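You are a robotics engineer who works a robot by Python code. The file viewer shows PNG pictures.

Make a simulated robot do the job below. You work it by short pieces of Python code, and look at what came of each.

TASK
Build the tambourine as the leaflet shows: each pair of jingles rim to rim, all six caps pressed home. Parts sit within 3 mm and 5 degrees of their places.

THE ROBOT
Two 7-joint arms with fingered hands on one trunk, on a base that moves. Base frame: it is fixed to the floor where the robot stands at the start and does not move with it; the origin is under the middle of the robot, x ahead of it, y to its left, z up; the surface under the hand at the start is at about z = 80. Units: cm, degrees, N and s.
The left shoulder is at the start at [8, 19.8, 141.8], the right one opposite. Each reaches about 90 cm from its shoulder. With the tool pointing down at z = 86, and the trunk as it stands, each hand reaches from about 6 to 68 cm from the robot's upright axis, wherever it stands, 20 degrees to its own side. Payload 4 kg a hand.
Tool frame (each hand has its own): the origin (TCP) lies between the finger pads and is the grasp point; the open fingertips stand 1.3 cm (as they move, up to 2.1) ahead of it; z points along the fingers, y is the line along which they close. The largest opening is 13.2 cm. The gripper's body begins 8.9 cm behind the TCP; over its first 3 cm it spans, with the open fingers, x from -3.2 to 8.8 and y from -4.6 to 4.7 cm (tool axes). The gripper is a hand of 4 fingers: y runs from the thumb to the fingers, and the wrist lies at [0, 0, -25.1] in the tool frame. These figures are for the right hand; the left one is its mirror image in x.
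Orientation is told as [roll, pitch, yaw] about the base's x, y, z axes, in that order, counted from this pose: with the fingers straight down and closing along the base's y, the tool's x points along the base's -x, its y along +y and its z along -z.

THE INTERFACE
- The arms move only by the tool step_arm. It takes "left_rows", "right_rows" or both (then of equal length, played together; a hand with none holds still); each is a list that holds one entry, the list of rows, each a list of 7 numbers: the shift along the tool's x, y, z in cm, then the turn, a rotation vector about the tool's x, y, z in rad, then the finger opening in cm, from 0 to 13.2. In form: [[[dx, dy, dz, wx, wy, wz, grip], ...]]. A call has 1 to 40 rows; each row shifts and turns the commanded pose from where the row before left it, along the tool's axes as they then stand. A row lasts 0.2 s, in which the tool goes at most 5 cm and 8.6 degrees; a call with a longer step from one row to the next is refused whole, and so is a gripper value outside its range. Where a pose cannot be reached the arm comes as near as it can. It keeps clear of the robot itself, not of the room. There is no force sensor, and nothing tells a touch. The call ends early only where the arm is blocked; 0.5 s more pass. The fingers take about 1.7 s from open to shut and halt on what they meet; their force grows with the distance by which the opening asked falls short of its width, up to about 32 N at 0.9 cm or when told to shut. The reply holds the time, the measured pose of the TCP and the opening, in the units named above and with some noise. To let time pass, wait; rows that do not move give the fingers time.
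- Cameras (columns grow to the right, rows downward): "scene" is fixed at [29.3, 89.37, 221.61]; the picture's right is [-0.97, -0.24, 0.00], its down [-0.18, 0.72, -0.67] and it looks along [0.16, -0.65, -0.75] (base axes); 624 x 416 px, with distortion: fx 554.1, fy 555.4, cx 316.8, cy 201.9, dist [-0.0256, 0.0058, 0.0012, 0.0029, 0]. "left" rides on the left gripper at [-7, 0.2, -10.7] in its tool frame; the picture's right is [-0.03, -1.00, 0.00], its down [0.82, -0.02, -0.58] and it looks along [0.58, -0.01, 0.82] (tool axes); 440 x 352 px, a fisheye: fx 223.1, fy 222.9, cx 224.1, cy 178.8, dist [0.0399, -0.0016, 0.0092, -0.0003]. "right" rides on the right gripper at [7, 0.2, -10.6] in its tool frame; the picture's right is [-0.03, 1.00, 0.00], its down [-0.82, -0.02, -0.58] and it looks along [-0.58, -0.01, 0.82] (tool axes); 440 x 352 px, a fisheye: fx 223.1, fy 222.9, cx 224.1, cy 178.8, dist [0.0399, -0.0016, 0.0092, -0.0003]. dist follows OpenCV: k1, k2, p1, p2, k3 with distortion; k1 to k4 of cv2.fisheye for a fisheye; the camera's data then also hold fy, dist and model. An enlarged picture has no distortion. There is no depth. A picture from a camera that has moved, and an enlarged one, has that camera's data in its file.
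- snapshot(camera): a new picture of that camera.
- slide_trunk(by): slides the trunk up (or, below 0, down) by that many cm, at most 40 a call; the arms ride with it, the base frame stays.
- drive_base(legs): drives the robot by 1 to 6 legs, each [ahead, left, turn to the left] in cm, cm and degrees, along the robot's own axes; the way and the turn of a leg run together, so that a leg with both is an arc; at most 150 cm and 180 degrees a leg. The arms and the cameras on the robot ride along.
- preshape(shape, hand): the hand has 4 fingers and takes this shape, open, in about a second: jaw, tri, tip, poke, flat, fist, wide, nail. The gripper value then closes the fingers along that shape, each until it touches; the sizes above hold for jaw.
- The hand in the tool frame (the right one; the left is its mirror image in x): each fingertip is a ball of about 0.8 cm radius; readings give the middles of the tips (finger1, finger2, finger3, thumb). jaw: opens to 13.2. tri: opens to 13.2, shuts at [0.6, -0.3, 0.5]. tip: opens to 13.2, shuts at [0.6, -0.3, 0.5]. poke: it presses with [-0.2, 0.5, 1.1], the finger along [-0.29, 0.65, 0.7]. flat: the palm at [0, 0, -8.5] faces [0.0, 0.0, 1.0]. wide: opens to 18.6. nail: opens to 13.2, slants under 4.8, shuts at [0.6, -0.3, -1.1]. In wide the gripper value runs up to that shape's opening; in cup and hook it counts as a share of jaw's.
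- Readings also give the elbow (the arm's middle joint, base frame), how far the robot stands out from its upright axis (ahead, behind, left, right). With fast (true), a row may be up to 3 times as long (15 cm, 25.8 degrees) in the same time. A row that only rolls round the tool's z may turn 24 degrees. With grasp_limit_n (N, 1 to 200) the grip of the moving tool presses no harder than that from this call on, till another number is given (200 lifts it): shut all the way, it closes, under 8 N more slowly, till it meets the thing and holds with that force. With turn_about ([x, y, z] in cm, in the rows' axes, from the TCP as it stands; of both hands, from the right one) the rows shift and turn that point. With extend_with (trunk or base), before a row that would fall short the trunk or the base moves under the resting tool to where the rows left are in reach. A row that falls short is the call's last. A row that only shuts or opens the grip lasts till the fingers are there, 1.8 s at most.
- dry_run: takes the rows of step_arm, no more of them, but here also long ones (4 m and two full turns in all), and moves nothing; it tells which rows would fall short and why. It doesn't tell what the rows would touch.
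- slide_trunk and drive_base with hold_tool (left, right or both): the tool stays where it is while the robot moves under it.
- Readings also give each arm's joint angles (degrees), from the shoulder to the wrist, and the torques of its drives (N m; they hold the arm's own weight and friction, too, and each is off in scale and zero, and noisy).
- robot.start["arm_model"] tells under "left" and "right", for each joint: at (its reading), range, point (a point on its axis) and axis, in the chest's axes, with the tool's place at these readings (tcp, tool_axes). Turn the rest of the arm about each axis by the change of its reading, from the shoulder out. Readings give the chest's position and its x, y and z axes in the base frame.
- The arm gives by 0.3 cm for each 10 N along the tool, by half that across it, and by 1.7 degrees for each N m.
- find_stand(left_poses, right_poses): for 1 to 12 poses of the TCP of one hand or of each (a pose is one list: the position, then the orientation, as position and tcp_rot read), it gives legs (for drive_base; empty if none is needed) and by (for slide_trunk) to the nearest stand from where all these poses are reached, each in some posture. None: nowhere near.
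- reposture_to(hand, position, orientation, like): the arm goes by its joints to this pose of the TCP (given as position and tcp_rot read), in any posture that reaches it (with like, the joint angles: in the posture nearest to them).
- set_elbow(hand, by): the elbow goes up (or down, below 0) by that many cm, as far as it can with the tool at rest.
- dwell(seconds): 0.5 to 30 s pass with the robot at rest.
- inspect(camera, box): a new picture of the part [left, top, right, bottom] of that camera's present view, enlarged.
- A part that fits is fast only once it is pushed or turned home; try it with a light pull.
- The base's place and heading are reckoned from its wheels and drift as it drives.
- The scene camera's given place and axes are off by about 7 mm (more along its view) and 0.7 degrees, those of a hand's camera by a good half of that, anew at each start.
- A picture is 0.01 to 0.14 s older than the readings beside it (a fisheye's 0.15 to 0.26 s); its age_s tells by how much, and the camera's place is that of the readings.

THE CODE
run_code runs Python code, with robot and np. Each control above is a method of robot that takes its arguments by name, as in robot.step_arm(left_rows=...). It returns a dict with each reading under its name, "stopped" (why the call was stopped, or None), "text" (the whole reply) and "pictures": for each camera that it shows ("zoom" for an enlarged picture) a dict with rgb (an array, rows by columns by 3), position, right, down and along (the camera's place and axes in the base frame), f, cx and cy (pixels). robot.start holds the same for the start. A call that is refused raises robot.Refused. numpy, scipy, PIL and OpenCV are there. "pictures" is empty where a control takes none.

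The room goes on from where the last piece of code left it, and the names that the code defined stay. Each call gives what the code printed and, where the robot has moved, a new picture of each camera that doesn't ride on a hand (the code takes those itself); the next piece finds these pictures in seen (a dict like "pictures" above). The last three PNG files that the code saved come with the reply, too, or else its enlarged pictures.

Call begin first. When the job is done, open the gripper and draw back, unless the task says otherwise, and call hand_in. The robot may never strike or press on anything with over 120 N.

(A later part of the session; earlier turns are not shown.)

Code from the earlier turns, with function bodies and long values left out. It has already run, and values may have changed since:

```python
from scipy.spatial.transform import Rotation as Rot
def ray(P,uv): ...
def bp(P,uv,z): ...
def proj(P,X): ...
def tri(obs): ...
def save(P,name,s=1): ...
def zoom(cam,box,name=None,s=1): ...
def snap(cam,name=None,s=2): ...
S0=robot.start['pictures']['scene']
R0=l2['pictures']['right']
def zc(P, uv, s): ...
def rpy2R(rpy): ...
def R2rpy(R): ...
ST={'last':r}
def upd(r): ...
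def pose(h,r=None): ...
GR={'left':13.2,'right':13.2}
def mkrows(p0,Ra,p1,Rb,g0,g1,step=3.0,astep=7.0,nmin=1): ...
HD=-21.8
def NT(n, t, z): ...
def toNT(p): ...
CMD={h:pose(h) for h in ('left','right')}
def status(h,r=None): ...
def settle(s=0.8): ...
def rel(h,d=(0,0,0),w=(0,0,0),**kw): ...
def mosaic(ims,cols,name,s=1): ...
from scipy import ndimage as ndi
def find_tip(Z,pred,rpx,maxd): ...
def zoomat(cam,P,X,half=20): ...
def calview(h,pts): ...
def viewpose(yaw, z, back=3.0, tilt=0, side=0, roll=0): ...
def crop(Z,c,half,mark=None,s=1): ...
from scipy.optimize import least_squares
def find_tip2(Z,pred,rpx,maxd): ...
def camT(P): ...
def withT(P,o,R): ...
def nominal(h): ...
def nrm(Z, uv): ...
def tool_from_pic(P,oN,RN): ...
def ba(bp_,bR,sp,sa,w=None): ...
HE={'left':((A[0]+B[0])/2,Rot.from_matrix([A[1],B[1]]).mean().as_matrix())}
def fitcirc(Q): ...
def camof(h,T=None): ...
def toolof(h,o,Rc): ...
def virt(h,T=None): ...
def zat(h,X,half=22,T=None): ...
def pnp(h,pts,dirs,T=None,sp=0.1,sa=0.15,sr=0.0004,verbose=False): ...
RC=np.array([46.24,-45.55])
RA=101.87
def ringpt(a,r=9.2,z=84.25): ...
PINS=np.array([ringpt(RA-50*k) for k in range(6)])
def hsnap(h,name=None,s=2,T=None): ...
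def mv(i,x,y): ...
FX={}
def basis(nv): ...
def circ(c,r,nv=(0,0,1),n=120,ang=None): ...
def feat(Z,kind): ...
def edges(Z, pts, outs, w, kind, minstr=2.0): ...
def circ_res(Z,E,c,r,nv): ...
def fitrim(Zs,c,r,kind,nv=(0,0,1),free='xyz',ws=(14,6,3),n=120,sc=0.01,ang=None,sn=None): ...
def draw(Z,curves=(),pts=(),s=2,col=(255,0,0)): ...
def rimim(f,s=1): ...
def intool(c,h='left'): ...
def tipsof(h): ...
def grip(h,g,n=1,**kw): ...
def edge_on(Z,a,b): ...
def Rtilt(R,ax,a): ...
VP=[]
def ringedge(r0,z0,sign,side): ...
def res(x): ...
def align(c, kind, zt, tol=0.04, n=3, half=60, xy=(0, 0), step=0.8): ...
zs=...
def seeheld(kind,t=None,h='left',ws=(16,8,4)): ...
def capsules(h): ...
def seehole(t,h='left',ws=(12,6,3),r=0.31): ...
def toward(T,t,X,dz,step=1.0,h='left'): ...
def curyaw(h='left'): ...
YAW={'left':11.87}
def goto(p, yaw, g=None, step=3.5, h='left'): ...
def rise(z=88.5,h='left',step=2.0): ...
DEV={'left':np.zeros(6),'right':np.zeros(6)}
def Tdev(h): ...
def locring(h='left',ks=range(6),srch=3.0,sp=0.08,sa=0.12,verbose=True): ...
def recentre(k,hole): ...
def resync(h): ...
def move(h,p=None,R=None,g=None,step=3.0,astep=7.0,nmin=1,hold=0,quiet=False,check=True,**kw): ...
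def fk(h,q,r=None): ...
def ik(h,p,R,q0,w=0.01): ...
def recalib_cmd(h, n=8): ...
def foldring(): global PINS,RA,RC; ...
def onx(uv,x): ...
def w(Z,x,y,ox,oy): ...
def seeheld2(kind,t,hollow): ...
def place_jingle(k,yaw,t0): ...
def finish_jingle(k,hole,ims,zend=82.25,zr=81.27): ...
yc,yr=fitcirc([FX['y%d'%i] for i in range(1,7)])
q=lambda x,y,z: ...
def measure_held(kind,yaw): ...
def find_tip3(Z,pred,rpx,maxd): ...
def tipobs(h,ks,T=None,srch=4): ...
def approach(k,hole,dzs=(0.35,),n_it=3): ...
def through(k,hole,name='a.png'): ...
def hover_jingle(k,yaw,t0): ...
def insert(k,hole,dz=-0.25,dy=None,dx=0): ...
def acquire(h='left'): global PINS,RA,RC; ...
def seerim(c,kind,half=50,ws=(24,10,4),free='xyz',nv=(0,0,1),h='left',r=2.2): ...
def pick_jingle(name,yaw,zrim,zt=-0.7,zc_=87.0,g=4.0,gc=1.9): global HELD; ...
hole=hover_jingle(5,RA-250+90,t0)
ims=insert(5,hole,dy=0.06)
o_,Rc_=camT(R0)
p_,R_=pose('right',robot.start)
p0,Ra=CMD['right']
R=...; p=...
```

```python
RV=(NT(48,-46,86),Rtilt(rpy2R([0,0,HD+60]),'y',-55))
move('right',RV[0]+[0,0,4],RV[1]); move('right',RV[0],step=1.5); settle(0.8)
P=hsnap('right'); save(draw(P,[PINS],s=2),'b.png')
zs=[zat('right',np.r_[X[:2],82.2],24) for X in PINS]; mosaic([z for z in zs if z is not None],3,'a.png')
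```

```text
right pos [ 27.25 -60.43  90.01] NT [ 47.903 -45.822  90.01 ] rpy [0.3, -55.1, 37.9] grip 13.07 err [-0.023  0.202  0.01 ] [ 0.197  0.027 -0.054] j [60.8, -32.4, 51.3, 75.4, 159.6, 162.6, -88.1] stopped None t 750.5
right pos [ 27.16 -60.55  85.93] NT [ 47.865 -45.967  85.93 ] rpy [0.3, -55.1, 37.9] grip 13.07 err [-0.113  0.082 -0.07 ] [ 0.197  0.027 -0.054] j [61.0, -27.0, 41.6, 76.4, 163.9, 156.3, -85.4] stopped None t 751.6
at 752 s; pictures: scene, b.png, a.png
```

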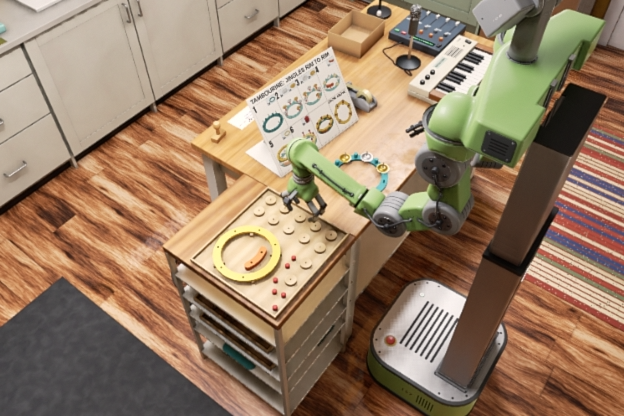

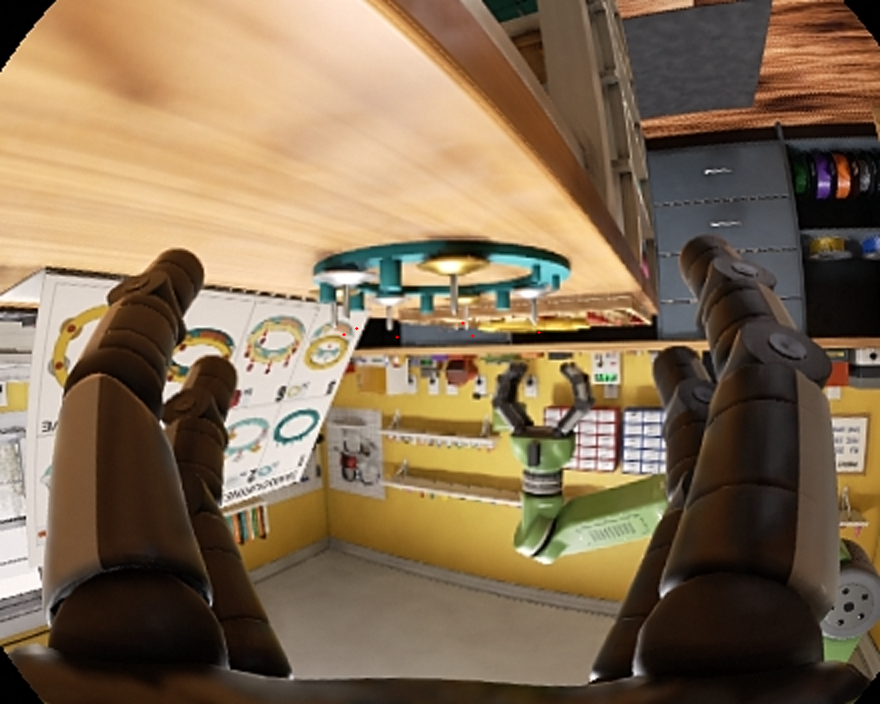

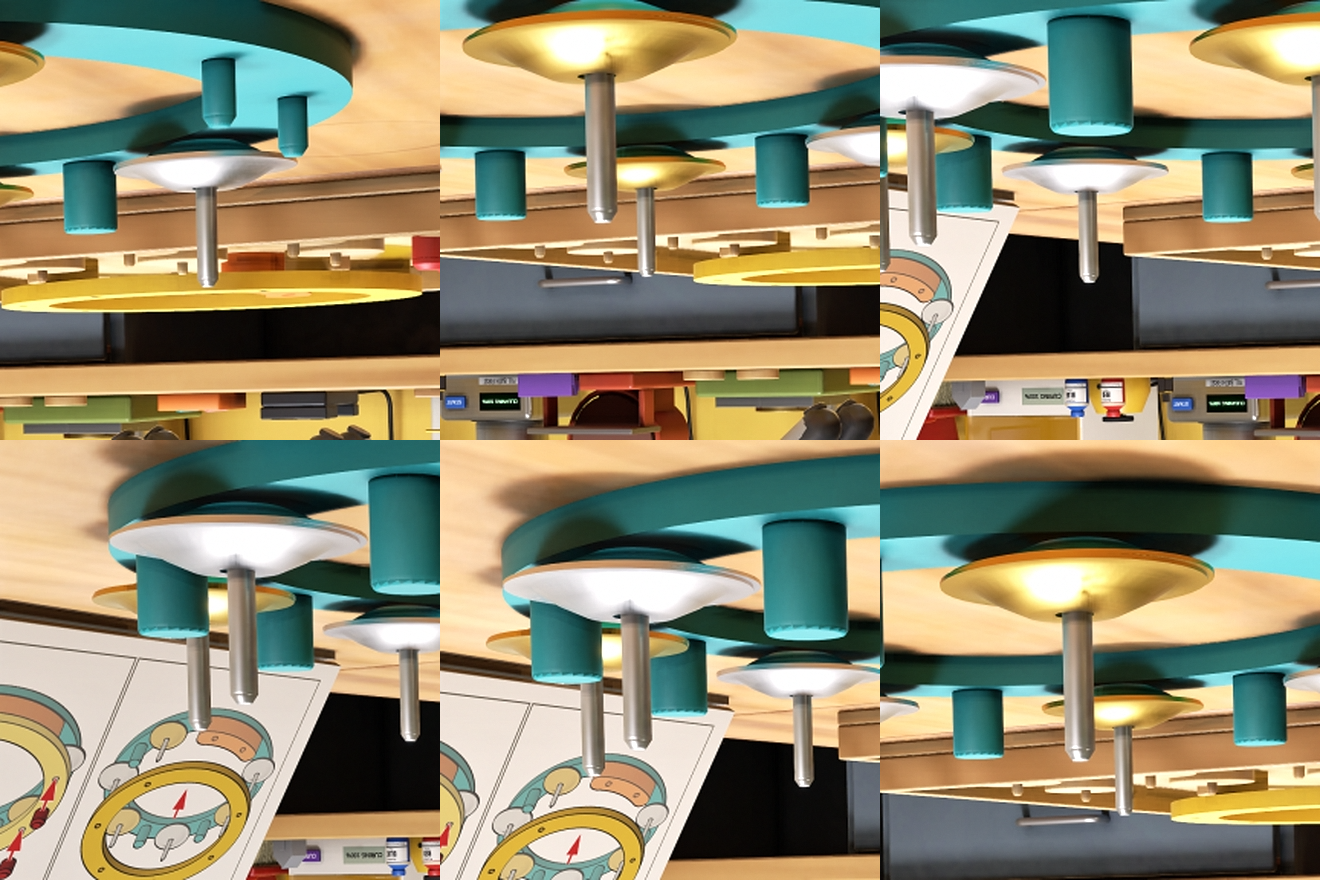

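```python
RV=(NT(52,-48,86.3),Rtilt(rpy2R([0,0,HD+72]),'y',-50))
move('right',*RV,step=1.5)
upd(robot.preshape(shape='jaw',hand='left')); GR['left']=13.2
HV=[]
def look(pts,half=22):
    settle(0.8); P=hsnap('left'); v={'P':P,'T':(CMD['left'][0].copy(),CMD['left'][1].copy()),'read':pose('left'),'Z':{k:zat('left',X,half) for k,X in pts.items()}}; return v
pts={k:FX[k] for k in ('h1','h2','y1','y2','y3','y4','y5','y6')}
for p,yaw in [(NT(69,23,90),HD+90),(NT(69,24,90),HD+20),(NT(67,24,90),HD+180),(NT(69,25,90),HD+250)]:
    goto(p,yaw); HV.append(look(pts))
status('left')
mosaic([v['P'] for v in HV],2,'a.png',1.6)
```

```text
right pos [ 30.07 -63.88  86.42] NT [ 51.81  -47.964  86.42 ] rpy [0.0, -50.3, 50.5] grip 13.07 err [-0.162  0.104  0.12 ] [ 0.231 -0.191  0.3  ] j [51.6, -15.8, 45.1, 63.6, 154.4, 161.2, -92.7] stopped None t 753.4
left pos [73.4  -2.73 89.9 ] NT [69.078 24.965 89.9  ] rpy [0.0, 0.0, -131.9] grip 13.04 err [ 0.059 -0.062 -0.1  ] [ 0.   0.  -0.1] j [25.8, 26.2, 16.0, 65.9, 127.2, 138.3, 81.5] stopped None t 768.6
at 769 s; pictures: scene, a.png
```

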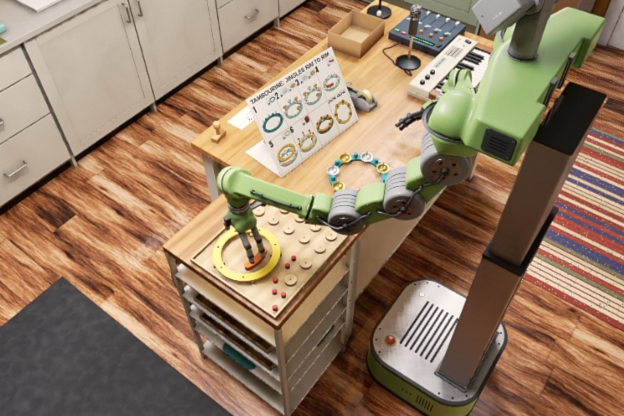

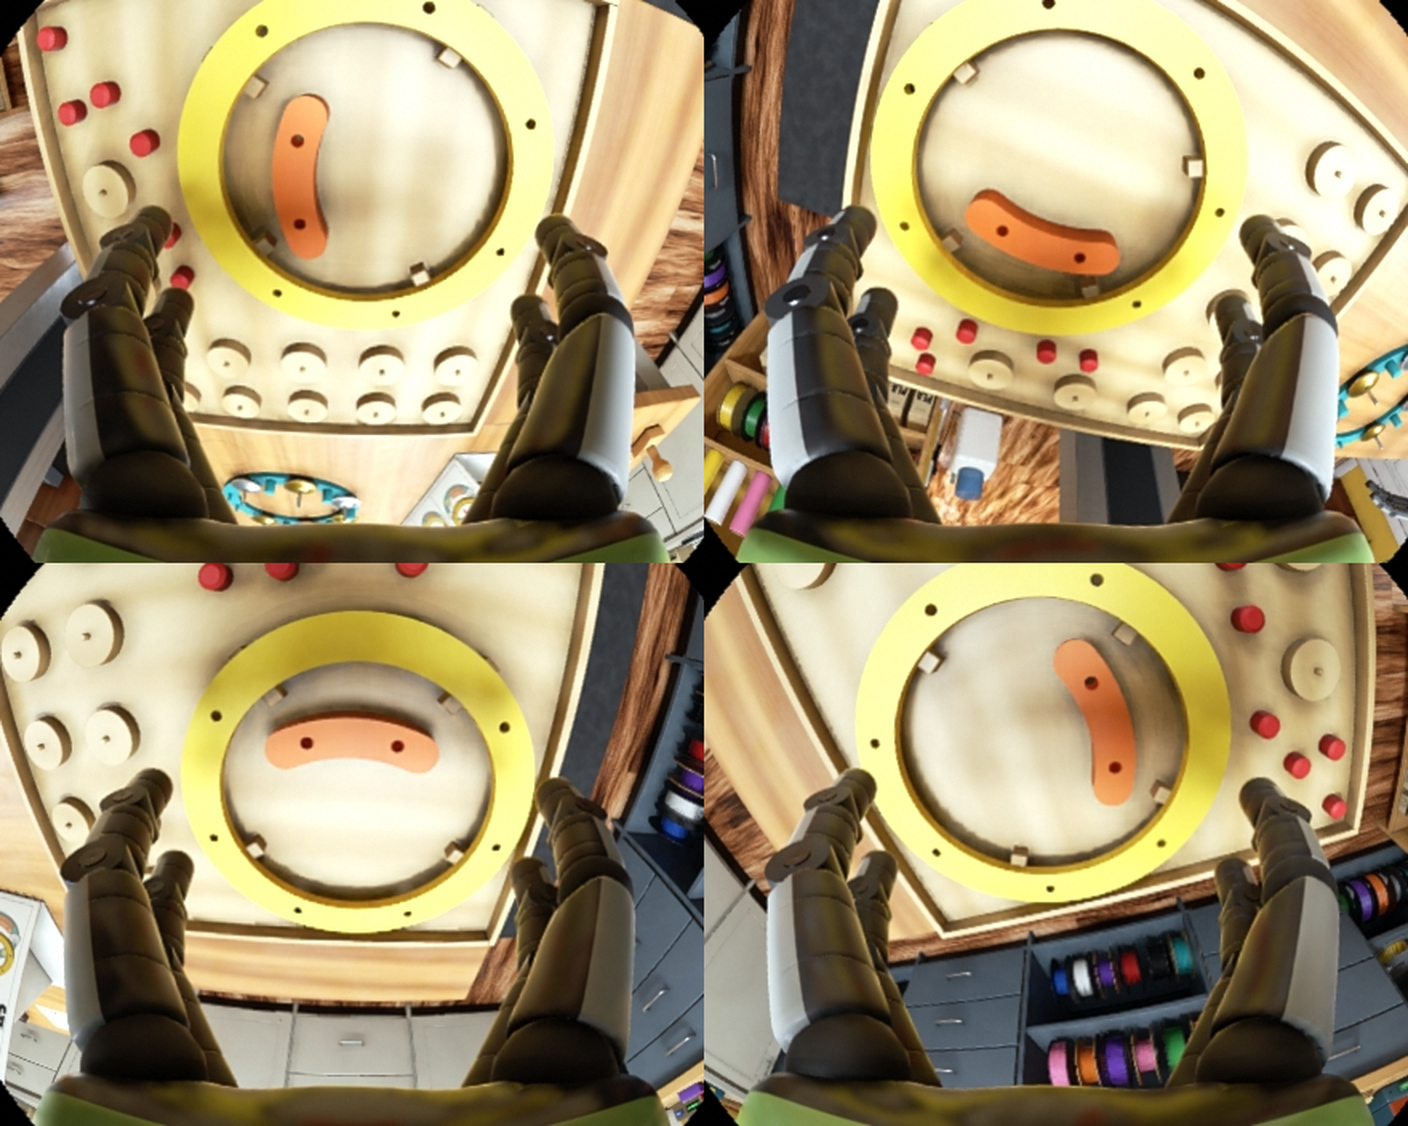

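```python
def find_hole(Z,X,r=0.31,srch=0.7):
    # dark round hole near X: coarse blob, then edge fit in the plane z=X[2]
    dep=(X-Z['position'])@Z['along']; rpx=r*Z['f']/dep; pr=proj(Z,X)
    w=Z['rgb'].astype(np.float32)[...,:2].mean(2); resp=ndi.gaussian_filter(w,rpx*1.6)-ndi.gaussian_filter(w,rpx*0.6)
    H,W=w.shape; yy,xx=np.mgrid[:H,:W]; m=np.hypot(xx-pr[0],yy-pr[1])<rpx*srch/r
    if not m.any(): return None
    k=np.argmax(np.where(m,resp,-1e9)); y0,x0=divmod(k,W)
    g=fitrim(Z,bp(Z,[x0,y0],X[2]),r,'D',free='xyr',ws=(rpx*0.5,rpx*0.3,3),n=48,sc=0.008); g['Z']=Z; g['uv']=proj(Z,g['c']); return g
ims=[]; HO=[]
for i,v in enumerate(HV):
    for k,Z in v['Z'].items():
        if Z is None: ims.append(np.zeros((120,120,3),np.uint8)); continue
        g=find_hole(Z,pts[k])
        if g and g['inl']>0.6: HO.append((i,k,nrm(Z,g['uv']),g['r']))
        ims.append(crop(rimim(g),g['uv'],60))
mosaic(ims,8,'a.png',1.3); print([(o[0],o[1],round(o[3],3)) for o in HO])
def ymodel(x): return {('y%d'%(k+1)):np.array([x[0]+9.2*np.cos(np.radians(x[3]-50*k)),x[1]+9.2*np.sin(np.radians(x[3]-50*k)),x[2]]) for k in range(6)}
def res(x):
    M=ymodel(x); M['h1']=np.r_[x[4:6],x[8]]; M['h2']=np.r_[x[6:8],x[8]]; d=x[9:].reshape(-1,6); e=[]
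    for i,k,u,_ in HO:
        p,R=HV[i]['T']; o,Rc=camof('left',(p+d[i,:3],Rot.from_rotvec(d[i,3:]).as_matrix()@R)); c=(M[k]-o)@Rc; e.append((c/np.linalg.norm(c)-u)/0.0003)
    return np.r_[np.ravel(e),(d[:,:3]/0.08).ravel(),(d[:,3:]/0.002).ravel()]
a0=np.degrees(np.arctan2(*(FX['y1'][:2]-yc)[::-1]))
s=least_squares(res,np.r_[yc,82.7,a0,FX['h1'][:2],FX['h2'][:2],82.5,np.zeros(24)],method='lm')
print(s.x[:9],np.abs(s.fun[:3*len(HO)]).max()*0.3); print(s.x[9:].reshape(-1,6)*[1,1,1,57.3,57.3,57.3])
YR=s.x[:4].copy(); H1=np.r_[s.x[4:6],s.x[8]]; H2=np.r_[s.x[6:8],s.x[8]]; print(toNT(YR[:3]),toNT(H1),toNT(H2),np.linalg.norm(H1-H2))
print('jaw knuckle',[onx(np.array(uv)*1.25,-2.7) for uv in [(255,279),(612,295)]],onx(np.array((158,355))*1.25,-2.8))
```

```text
[(0, 'h1', np.float64(0.348)), (0, 'h2', np.float64(0.349)), (0, 'y1', np.float64(0.308)), (0, 'y3', np.float64(0.307)), (0, 'y4', np.float64(0.304)), (0, 'y5', np.float64(0.308)), (0, 'y6', np.float64(0.308)), (1, 'h1', np.float64(0.351)), (1, 'h2', np.float64(0.352)), (1, 'y1', np.float64(0.311)), (1, 'y2', np.float64(0.312)), (1, 'y4', np.float64(0.31)), (1, 'y5', np.float64(0.314)), (1, 'y6', np.float64(0.311)), (2, 'h1', np.float64(0.352)), (2, 'h2', np.float64(0.353)), (2, 'y1', np.float64(0.314)), (2, 'y2', np.float64(0.309)), (2, 'y3', np.float64(0.309)), (2, 'y4', np.float64(0.305)), (2, 'y5', np.float64(0.316)), (2, 'y6', np.float64(0.314)), (3, 'h1', np.float64(0.353)), (3, 'h2', np.float64(0.355)), (3, 'y1', np.float64(0.31)), (3, 'y2', np.float64(0.308)), (3, 'y3', np.float64(0.31)), (3, 'y4', np.float64(0.311)), (3, 'y5', np.float64(0.317)), (3, 'y6', np.float64(0.314))]
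[ 73.675  -3.676  82.508 102.066  71.082  -0.449  69.227  -4.834  82.268] 0.13346658122866117
[[ 0.078  0.111  0.187  0.048  0.008  0.102]
 [ 0.023 -0.018 -0.012 -0.042  0.078 -0.062]
 [ 0.    -0.046 -0.083 -0.112  0.019 -0.048]
 [-0.101 -0.046 -0.092  0.088  0.078  0.001]]
[69.687 24.191 82.508] [66.074 26.212 82.268] [65.997 21.451 82.268] 4.761624864413327
jaw knuckle [array([-2.7  ,  4.442, -1.127]), array([-2.7  , -3.821, -1.694])] [-2.8    5.152 -4.462]
at 769 s; pictures: a.png
```

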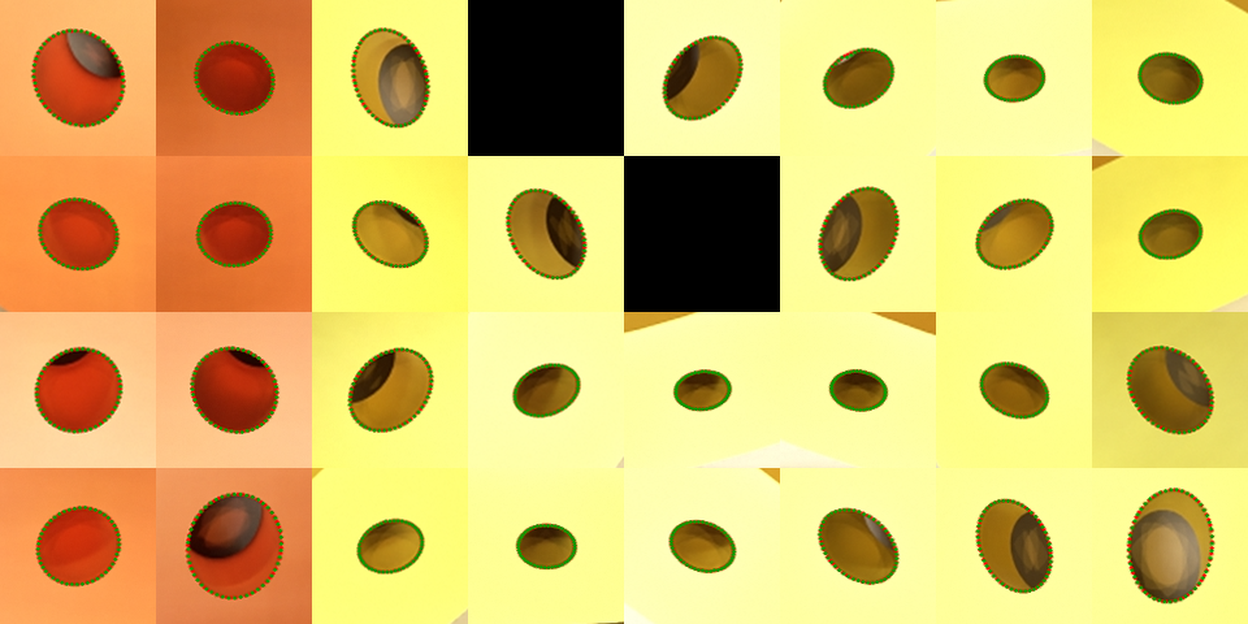

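```python
HM=(H1+H2)/2; et=(H1-H2)/np.linalg.norm(H1-H2); en=np.array([et[1],-et[0],0]); HC=HM+en*9.2*np.cos(np.radians(15)); hyaw=np.degrees(np.arctan2(et[1],et[0])); print(hyaw,toNT(HC))
goto(HM+[0,0,4.5]-en*0.1,hyaw,g=3.4); settle(0.8)
P=hsnap('left'); Z=zat('left',CMD['left'][0]+[0,0,-0.5],95)
a0=np.degrees(np.arctan2(-en[1],-en[0]))
def arc(c,r,a,z): return np.array([[c[0]+r*np.cos(np.radians(t)),c[1]+r*np.sin(np.radians(t)),z] for t in a])
save(draw(Z,[arc(HC,8,a0+np.arange(-25,26,2),82.27),arc(HC,10.5,a0+np.arange(-25,26,2),82.27),arc(YR,8,a0+np.arange(-45,46,2),82.5)],s=2.5),'a.png'); print(tipsof('left')); ZK=withT(Z,*HE['left'])
```

```text
67.070697733161 [74.921 23.687 82.268]
[[-1.81  2.49  0.55]
 [ 1.8   2.57  0.53]
 [ 1.75 -2.51  0.47]
 [-1.79 -2.49  0.6 ]]
at 775 s; pictures: scene, a.png
```

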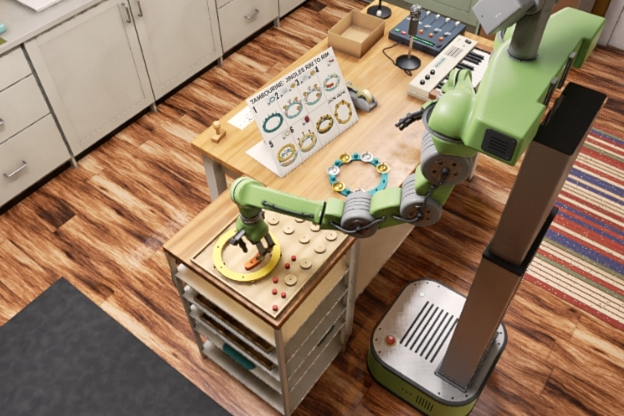

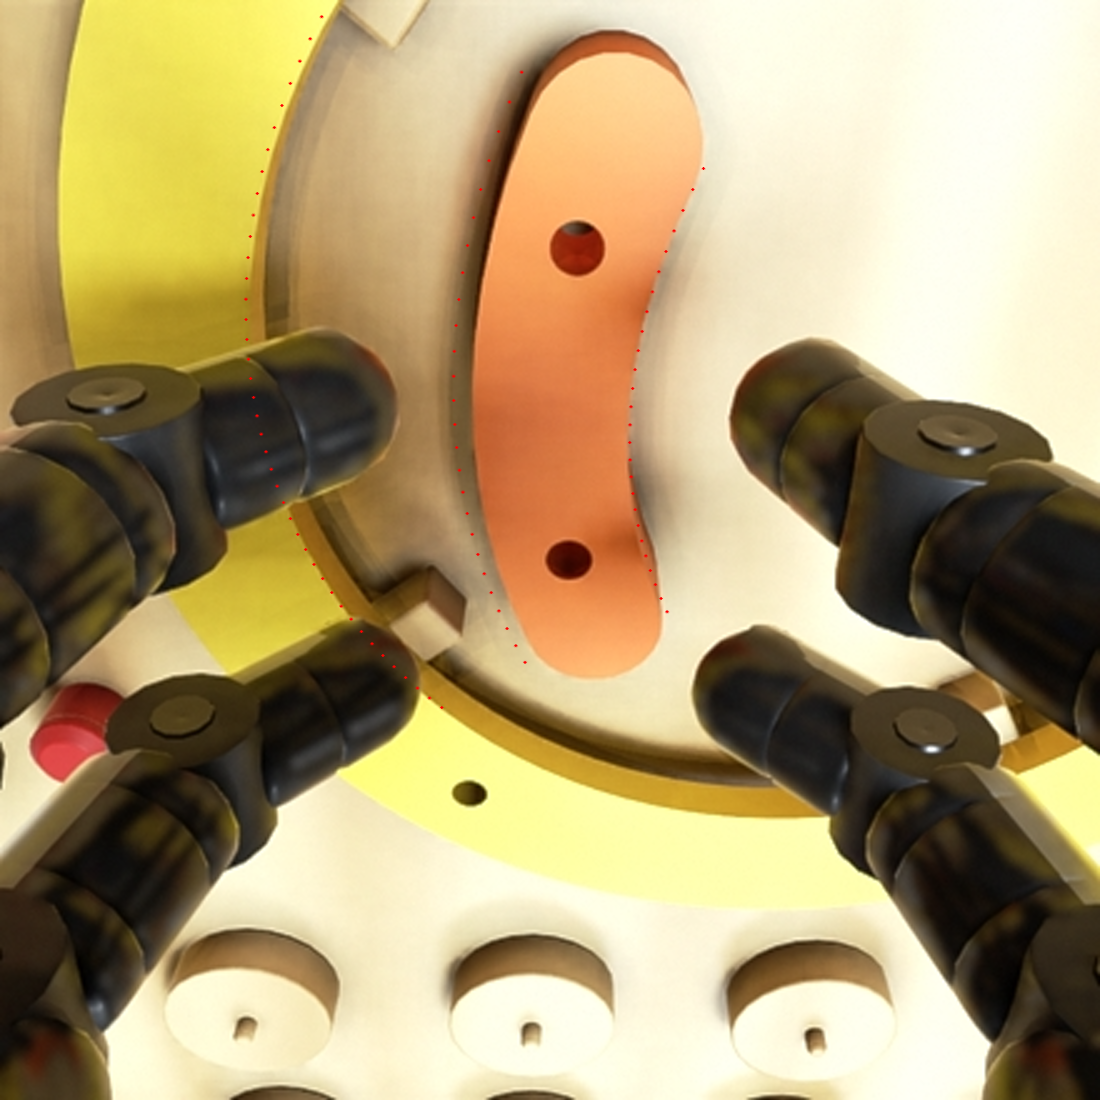

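```python
def onxZ(Z,uv,x,s=2.5):
    d=ray(Z,zc(Z,uv,s))[0]; o=Z['position']; return o+d*(x-o[0])/d[0]
KN=[onxZ(ZK,(105,393),-2.75),onxZ(ZK,(957,432),-2.75),onxZ(ZK,(182,716),0.85),onxZ(ZK,(924,729),0.85)]; print(np.array(KN))
print('width',np.linalg.norm(bp(Z,zc(Z,(473,400),2.5),82.27)-bp(Z,zc(Z,(630,400),2.5),82.27)))
def clearance(tcp,R,g):
    out=[]
    for x,kn in ((-1.8,KN[0]),(1.8,KN[2])):
        dy=(g-3.4)/2; a=np.array([x,2.5+dy,0.5]); b=np.array([x,kn[1]+dy,kn[2]])
        pts_=[(a+(b-a)*t,0.82) for t in np.linspace(0,1,9)]+[(b+[dx,0,0],0.95) for dx in (-0.3,0.3)]
        m=9
        for q,r in pts_:
            w=tcp+R@q; rr=np.hypot(*(w[:2]-YR[:2])); d=np.hypot(max(8-rr,0),max(w[2]-82.5,0))-r; m=min(m,d)
        out.append(m)
    return np.round(out,2)
for depth in (0.4,0.6,0.8):
    for tilt in (0,-6,-12):
        R=Rtilt(rpy2R([0,0,hyaw]),'x',tilt); c=HM-en*0.13; c[2]=82.27-depth
        print(depth,tilt,clearance(c-R@[0,0,0.5],R,2.9))
```

```text
[[-2.75   3.949 -1.114]
 [-2.75  -3.379 -1.569]
 [ 0.85   3.897 -1.195]
 [ 0.85  -3.9   -1.223]]
width 2.2103920588232593
0.4 0 [0.09 0.05]
0.4 -6 [0.45 0.32]
0.4 -12 [0.73 0.57]
0.6 0 [-0.1  -0.09]
0.6 -6 [0.32 0.21]
0.6 -12 [0.63 0.48]
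0.8 0 [-0.27 -0.27]
0.8 -6 [0.15 0.11]
0.8 -12 [0.53 0.4 ]
at 775 s; pictures: none, as the robot has not moved
```

```python
def seehandle(A_,B_,h='left',srch=0.6):
    # A_,B_: guesses of the two holes; returns them assuming a level top face
    gs=[]
    for X in (A_,B_):
        Z=zat(h,X,20); gs.append(find_hole(Z,X,0.35,srch))
    o=gs[0]['Z']['position']; a,b=gs[0]['c'],gs[1]['c']; s=4.762/np.linalg.norm(a-b)
    a,b=o+(a-o)*s,o+(b-o)*s
    print('  handle',intool(a),intool(b),[round(g['inl'],2) for g in gs],[round(g['r']*s,3) for g in gs])
    if min(g['inl'] for g in gs)<0.6: mosaic([rimim(g) for g in gs],2,'a.png'); raise RuntimeError('hole fit')
    return a,b
def handle_target(a,b,depth,tilt):
    m=(a+b)/2; et=(a-b)/np.linalg.norm(a-b); en=np.array([et[1],-et[0],0]); yaw=np.degrees(np.arctan2(et[1],et[0]))
    R=Rtilt(rpy2R([0,0,yaw]),'x',tilt); return m-en*0.127-[0,0,depth]-R@[0,0,0.5],R,yaw
grip('left',2.85); a,b=seehandle(H1,H2)
for up,st in ((1.8,1.0),(0.6,0.6),(0,0.3)):
    p,R,yaw=handle_target(a,b,0.5,-4); move('left',p+[0,0,up],R,quiet=True,step=st); YAW['left']=yaw; settle(0.6); a,b=seehandle(a,b)
print(handle_target(a,b,0.5,-4)[0]-CMD['left'][0],tipsof('left'))
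save(zat('left',CMD['left'][0],95),'a.png',2)
```

```text
handle [-2.353 -0.219  4.341] [ 2.409 -0.193  4.341] [1.0, 1.0] [np.float64(0.357), np.float64(0.357)]
  handle [-2.412 -0.113  1.792] [ 2.35  -0.12   1.791] [1.0, 1.0] [np.float64(0.357), np.float64(0.357)]
  handle [-2.357 -0.182  0.645] [ 2.405 -0.188  0.644] [1.0, 1.0] [np.float64(0.357), np.float64(0.357)]
  handle [-2.429 -0.086 -0.054] [ 2.333 -0.094 -0.054] [1.0, 1.0] [np.float64(0.358), np.float64(0.357)]
[0.02  0.044 0.046] [[-1.77  2.23  0.56]
 [ 1.76  2.2   0.48]
 [ 1.75 -2.15  0.48]
 [-1.77 -2.23  0.55]]
at 780 s; pictures: scene, a.png
```

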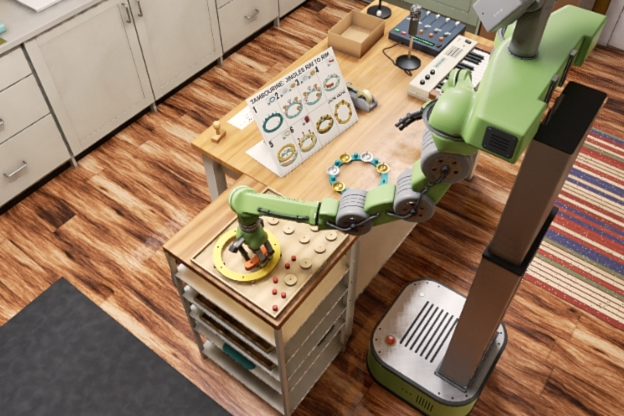

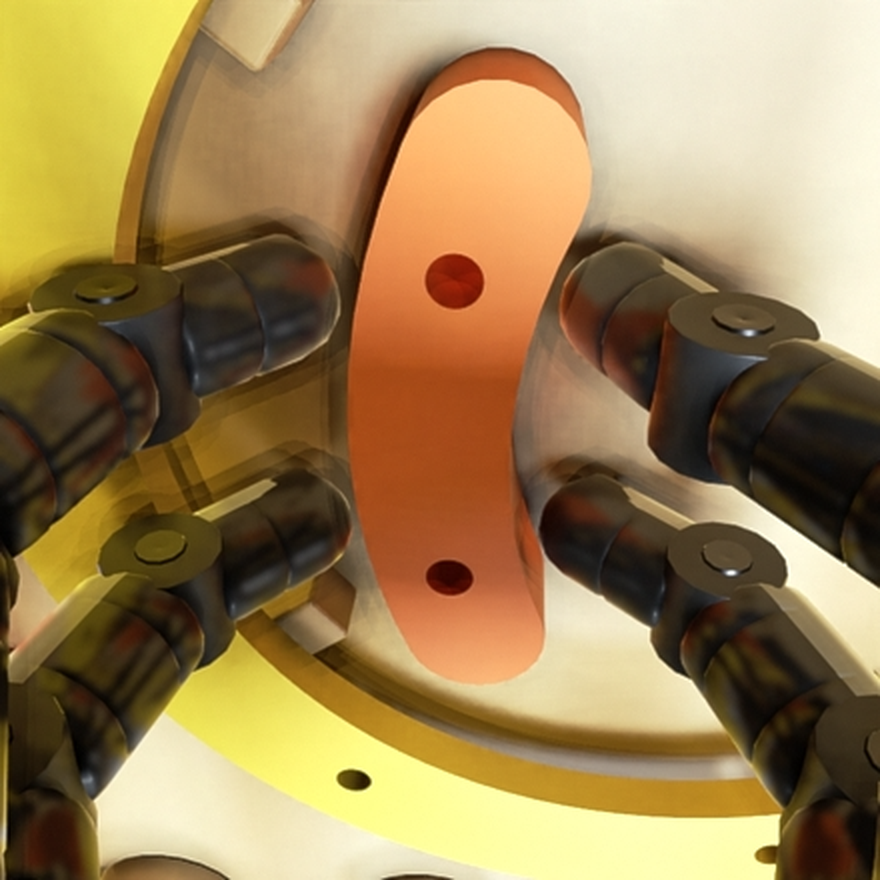

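```python
grip('left',1.8,grasp_limit_n=4); settle(0.6); print(tipsof('left')[:,1:].T,ST['last']['left_grip_width'])
rel('left',en*3.5+[0,0,0.1],step=0.7,quiet=True); settle(0.5)
grip('left',3.0); settle(0.5)
a,b=seehandle(a+en*3.5,b+en*3.5)
for i in range(2):
    p,R,yaw=handle_target(a,b,0.7,0); move('left',p,R,quiet=True,step=0.3,astep=2); YAW['left']=yaw; settle(0.6); a,b=seehandle(a,b)
print(handle_target(a,b,0.7,0)[0]-CMD['left'][0],tipsof('left'))
save(zat('left',CMD['left'][0],95),'a.png',2)
```

```text
[[ 1.83  1.81 -1.8  -1.82]
 [ 0.5   0.42  0.5   0.41]] 2.11
  handle [-2.424 -0.1    0.083] [ 2.338 -0.084  0.084] [1.0, 1.0] [np.float64(0.358), np.float64(0.358)]
  handle [-2.468 -0.033 -0.194] [ 2.294 -0.021 -0.194] [1.0, 1.0] [np.float64(0.358), np.float64(0.358)]
  handle [-2.358 -0.128 -0.181] [ 2.404 -0.116 -0.181] [1.0, 1.0] [np.float64(0.358), np.float64(0.358)]
[-0.014 -0.019 -0.019] [[-1.71  2.36  0.52]
 [ 1.86  2.33  0.51]
 [ 1.83 -2.32  0.55]
 [-1.78 -2.25  0.56]]
at 788 s; pictures: scene, a.png
```

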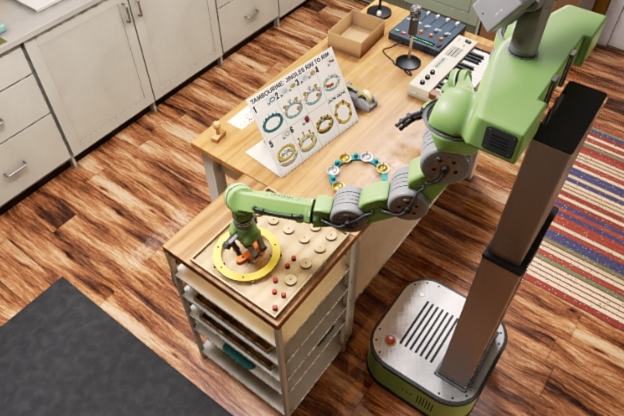

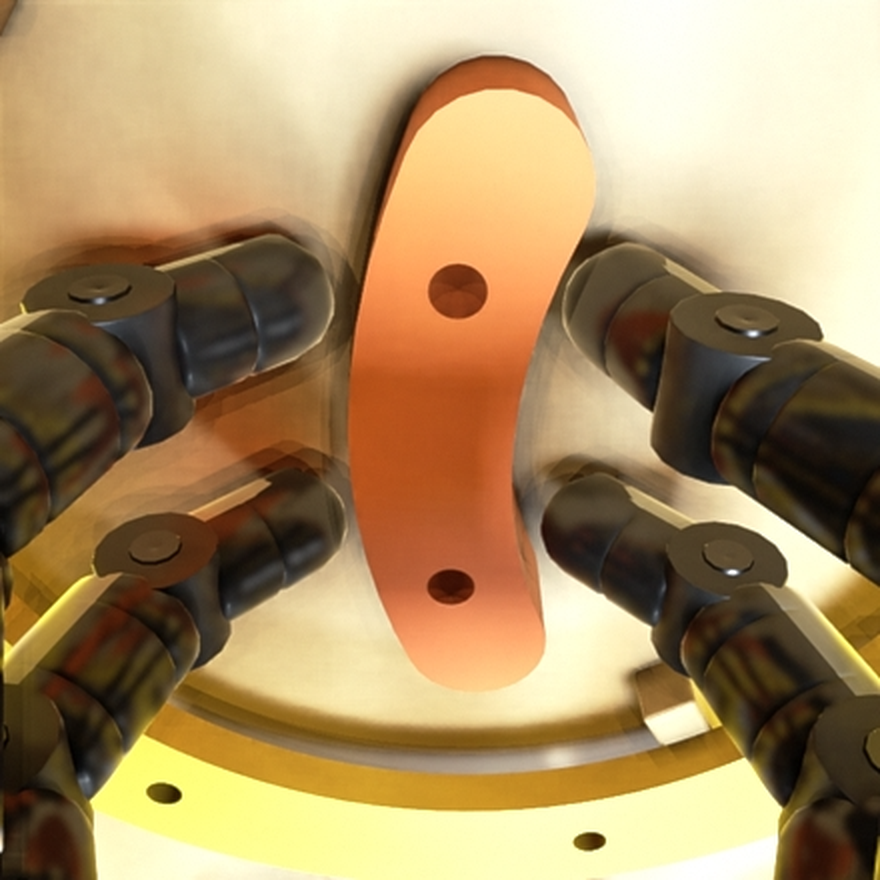

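```python
# handle frame: origin midway between holes on top face, x along holes (tool x), y outward (tool y), z down
def handle_pts(geo):
    ro,ri,ae=geo; cy=-8.887; C=[]
    A_=np.radians(np.linspace(-ae,ae,41))
    C.append((np.c_[ro*np.sin(A_),cy+ro*np.cos(A_),0*A_],np.c_[np.sin(A_),np.cos(A_),0*A_],'L'))
    C.append((np.c_[ri*np.sin(A_),cy+ri*np.cos(A_),0*A_],-np.c_[np.sin(A_),np.cos(A_),0*A_],'L'))
    for sg in (-1,1):
        e=np.radians(ae)*sg; rm=(ro+ri)/2; c=np.array([rm*np.sin(e),cy+rm*np.cos(e),0]); t=e+sg*np.radians(np.linspace(10,170,21)); nn=np.c_[np.sin(t),np.cos(t),0*t]
        C.append((c+nn*(ro-ri)/2,nn,'L'))
    t=np.linspace(0,2*np.pi,48,endpoint=False); nn=np.c_[np.cos(t),np.sin(t),0*t]
    for x in (-2.381,2.381): C.append((np.array([x,0,0])+0.357*nn,nn,'D'))
    return C
def fit_planar(Zsets,curves_fn,x0,free,ws=(8,4,3),prior=None):
    # pose x=[t(3),rotvec(3),geo...]; curves: (pts,normals,kind); Zsets[i]: picture for curve i
    x=np.array(x0,float)
    for w in ws:
        R=Rot.from_rotvec(x[3:6]).as_matrix(); obs=[]
        for i,(q,nn,kind) in enumerate(curves_fn(x[6:])):
            Z=Zsets[i]
            if Z is None: continue
            E,st,good=edges(Z,q@R.T+x[:3],(q+nn*0.03)@R.T+x[:3],w,kind,4); obs.append((i,good,E,ray(Z,E) if len(E) else np.zeros((0,3)),Z['position']))
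        def res(v):
            y=x.copy(); y[free]=v; R=Rot.from_rotvec(y[3:6]).as_matrix(); C=curves_fn(y[6:]); e=[]
            for i,good,E,d,o in obs:
                q,nn,_=C[i]; ol=(o-y[:3])@R; dl=d@R; X=ol+dl*((q[good][:,2]-ol[2])/dl[:,2])[:,None]
                e.append(((X-q[good])*nn[good]).sum(1))
            if prior is not None: e.append(prior(y))
            return np.concatenate(e)
        v=x[free]
        for fs in (0.03,0.006): v=least_squares(res,v,loss='cauchy',f_scale=fs).x
        x[free]=v
    e=res(v); return x,obs,(np.abs(e)<0.012).mean()
def seehandle6(x0,free):
    p,R=CMD['left']; Rh=Rot.from_rotvec(x0[3:6]).as_matrix()
    Zs=[withT(zat('left',p+R@(x0[:3]+Rh@q),hf),*HE['left']) for q,hf in (([-0.6,0,0],80),([-2.381,0,0],20),([2.381,0,0],20))]
    x,obs,inl=fit_planar([Zs[0]]*4+Zs[1:],handle_pts,x0,free); R=Rot.from_rotvec(x[3:6]).as_matrix()
    im=draw(Zs[0],[q@R.T+x[:3] for q,_,_ in handle_pts(x[6:])],np.vstack([o[2] for o in obs[:4]]),2)
    print('  handle in tool',x[:3],np.degrees(x[3:6]),x[6:],round(inl,2)); return x,im
x0=np.r_[(intool(a)+intool(b))/2,0,0,0,10.3,8.1,24]
XH,im=seehandle6(x0,[0,1,2,5,6,7,8]); XH,im=seehandle6(XH,[0,1,2,5,6,7,8]); x1,im=seehandle6(XH,[0,1,2,3,4,5]); ims=[im]
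grip('left',1.2,grasp_limit_n=8); settle(0.7); print(tipsof('left')[:,1:].T,ST['last']['left_grip_width'])
rel('left',(0,0,3.5),step=0.6,quiet=True); settle(0.6)
XH,im=seehandle6(XH,[0,1,2,3,4,5]); XH,im=seehandle6(XH,[0,1,2,3,4,5]); ims.append(im); mosaic(ims,2,'a.png')
```

```text
handle in tool [ 0.021 -0.122 -0.182] [0.    0.    0.138] [10.299  8.103 22.931] 0.93
  handle in tool [ 0.021 -0.122 -0.182] [0.    0.    0.138] [10.299  8.102 22.921] 0.93
  handle in tool [ 0.014 -0.122 -0.194] [-0.268 -0.132  0.131] [10.299  8.102 22.921] 0.93
[[ 1.71  1.68 -1.69 -1.72]
 [ 0.45  0.54  0.53  0.5 ]] 1.93
  handle in tool [ 0.013 -0.074 -0.28 ] [-0.61  -0.189 -0.302] [10.299  8.102 22.921] 0.94
  handle in tool [ 0.015 -0.073 -0.276] [-0.592 -0.157 -0.318] [10.299  8.102 22.921] 0.95
at 792 s; pictures: scene, a.png
```

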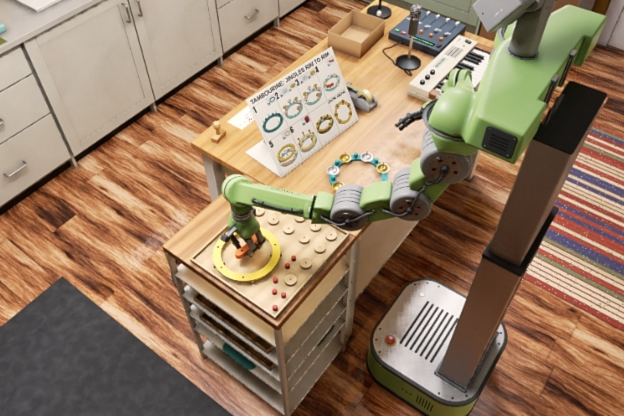

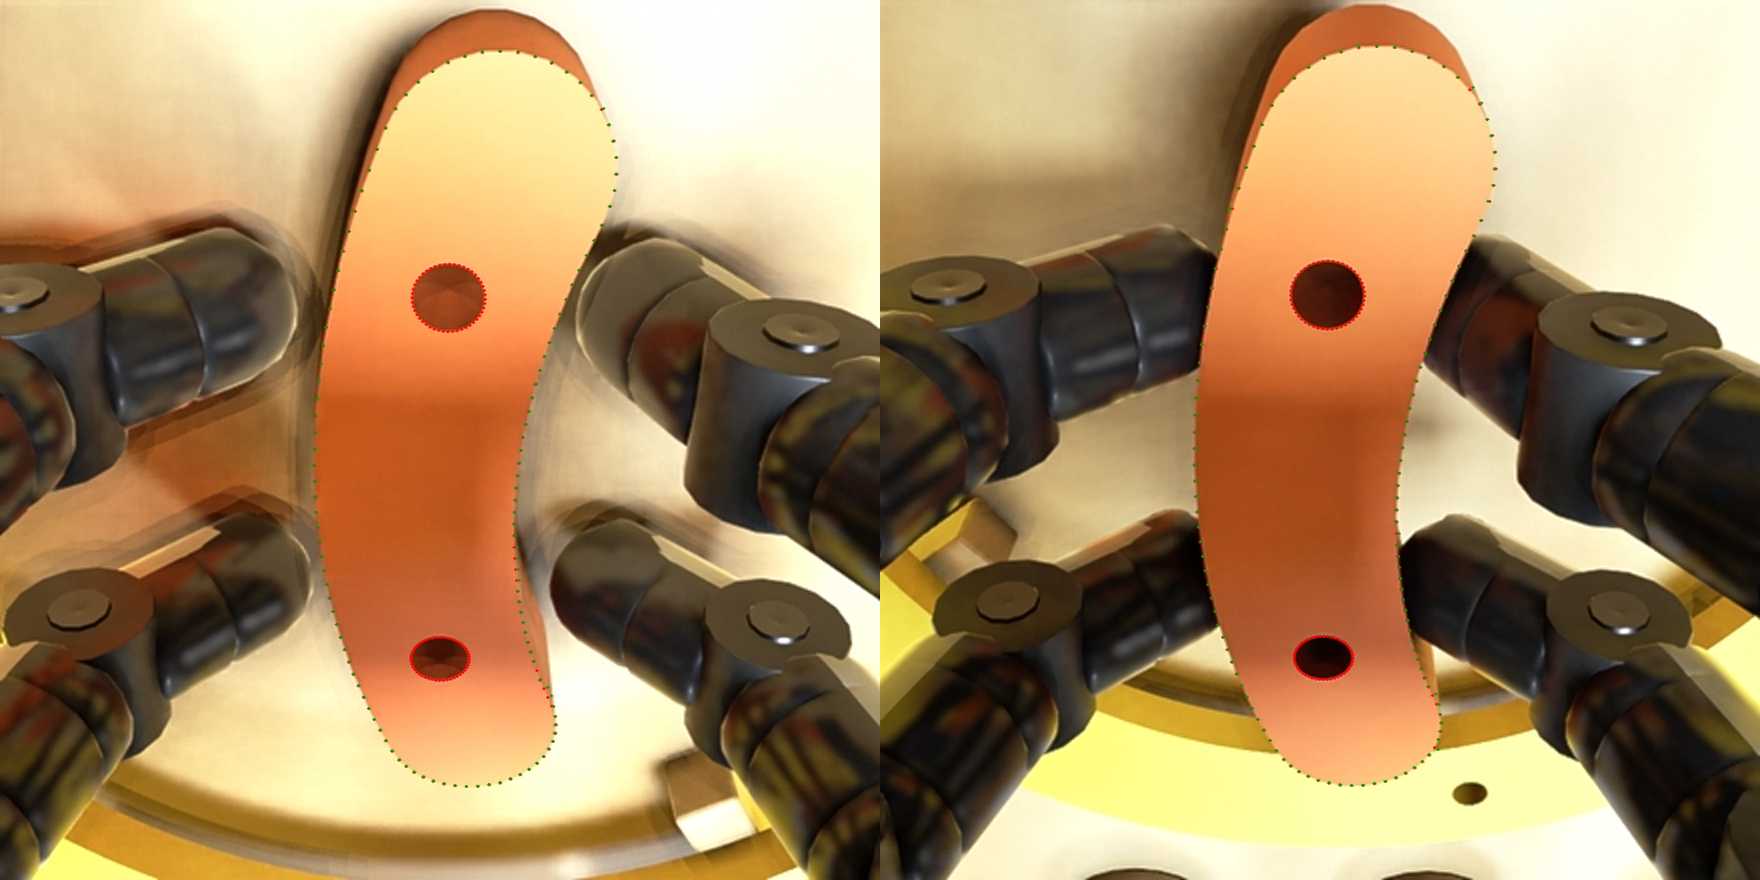

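```python
pg=[np.array([46.23+9.2*np.cos(np.radians(101.87+55+s_)),-45.54+9.2*np.sin(np.radians(101.87+55+s_)),0]) for s_ in (-15,15)]
ims=[]
for i in (6,17,4):
    for q in pg:
        im=draw(VP[i],[circ(q+[0,0,80.6],0.3,n=10),circ(q+[0,0,81.65],0.15,n=6)],s=6); u=(proj(VP[i],q+[0,0,81.1])+0.5)*6; ims.append(crop(im,u,80))
mosaic(ims,6,'b.png',1.4)
def ring_handle(): return np.r_[RC+8.887*np.array([np.cos(np.radians(RA+55)),np.sin(np.radians(RA+55))]),82.4],rpy2R([0,0,RA+55-90])
def handle_err(T,XH):
    c,Rg=ring_handle(); Rh=T[1]@Rot.from_rotvec(XH[3:6]).as_matrix(); ph=T[0]+T[1]@XH[:3]
    return c-ph,Rg@Rh.T,ph
def handle_to(dz,step=1.0):
    T=Tdev('left'); e,dR,ph=handle_err(T,XH); p,R=CMD['left']
    newp=p+e+[0,0,dz]+(dR-np.eye(3))@(T[0]-ph)
    move('left',newp,dR@R,quiet=True,step=step,astep=2); settle(0.6)
rise(88.5,step=1.5); goto(NT(60,0,89),RA+55-90,step=2.5); goto(ring_handle()[0]+[0,0,6],RA+55-90,step=2.5); settle(0.8); DEV['left']=np.zeros(6)
T,_,n=locring(srch=4.5,sp=0.15,sa=0.2); XH,im=seehandle6(XH,[0,1,2,3,4,5]); e,dR,_=handle_err(T,XH); print(e,np.degrees(Rot.from_matrix(dR).as_rotvec()))
P=hsnap('left',T=T); save(draw(P,[PINS],s=2),'a.png')
```

```text
loc [0, 1, 2, 3] res [0.3 0.6 0.1 0.2] dev [ 0.031  0.04  -0.006] [0.137 0.015 0.237]
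  handle in tool [ 0.021 -0.077 -0.277] [-0.388 -0.118 -0.307] [10.299  8.102 22.921] 0.96
[-0.094  0.01  -6.271] [-0.395 -0.329 -0.544]
at 800 s; pictures: scene, b.png, a.png
```

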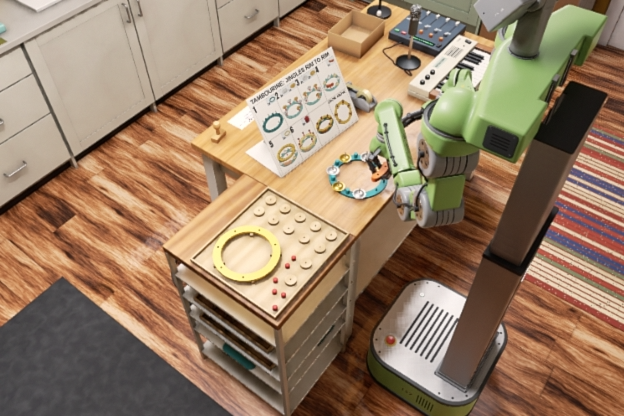

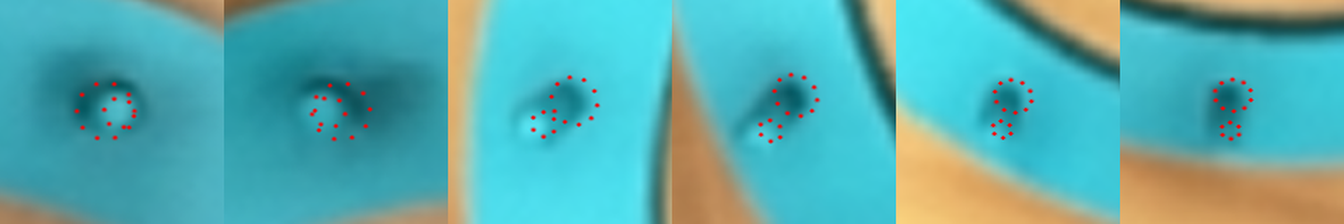

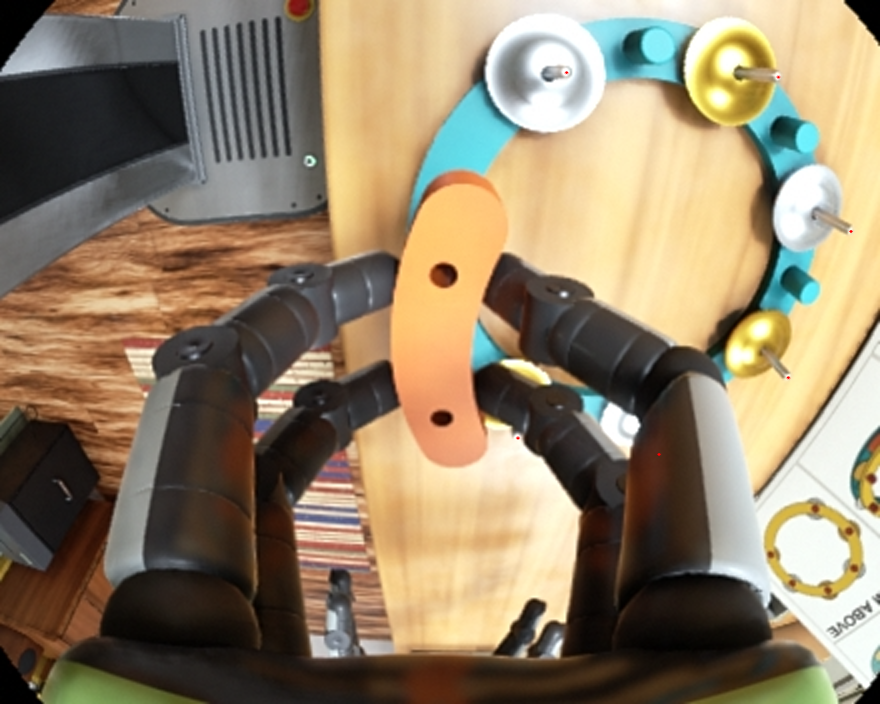

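```python
for dz,st in ((2.5,1.5),(1.5,0.4),(1.5,0.4)):
    handle_to(dz,st); T,_,n=locring(); e,dR,_=handle_err(T,XH); print(e,np.degrees(Rot.from_matrix(dR).as_rotvec()))
    if dz==1.5 and np.hypot(*e[:2])<0.05: break
XH,im=seehandle6(XH,[0,1,2,3,4,5])
def side(X,half=30,s=2,name='b.png'):
    Z=zat('right',X,half); a=Z['rgb'][::-1,::-1].copy()
    if name: save(a,name,s)
    return a
side(ring_handle()[0]+[0,0,-0.3],40); snap('left','a.png');
```

```text
loc [0, 1, 3, 5] res [0.4 0.2 1.5 0.4] dev [ 0.062 -0.16   0.08 ] [ 0.124 -0.254  0.29 ]
[-0.029  0.2   -2.586] [ 0.012  0.27  -0.052]
  loc [0, 3, 5] res [0.1 0.1 0.2] dev [ 0.028 -0.047  0.041] [ 0.104 -0.186  0.373]
[ 0.033 -0.113 -1.461] [ 0.021 -0.068 -0.083]
  loc [0, 3, 5] res [0.  0.3 0.2] dev [-0.038 -0.122  0.07 ] [ 0.117 -0.074  0.423]
[ 0.065  0.075 -1.528] [-0.013 -0.112 -0.05 ]
  handle in tool [ 0.009 -0.094 -0.3  ] [-0.34  -0.312 -1.004] [10.299  8.102 22.921] 0.96
at 804 s; pictures: scene, b.png, a.png
```

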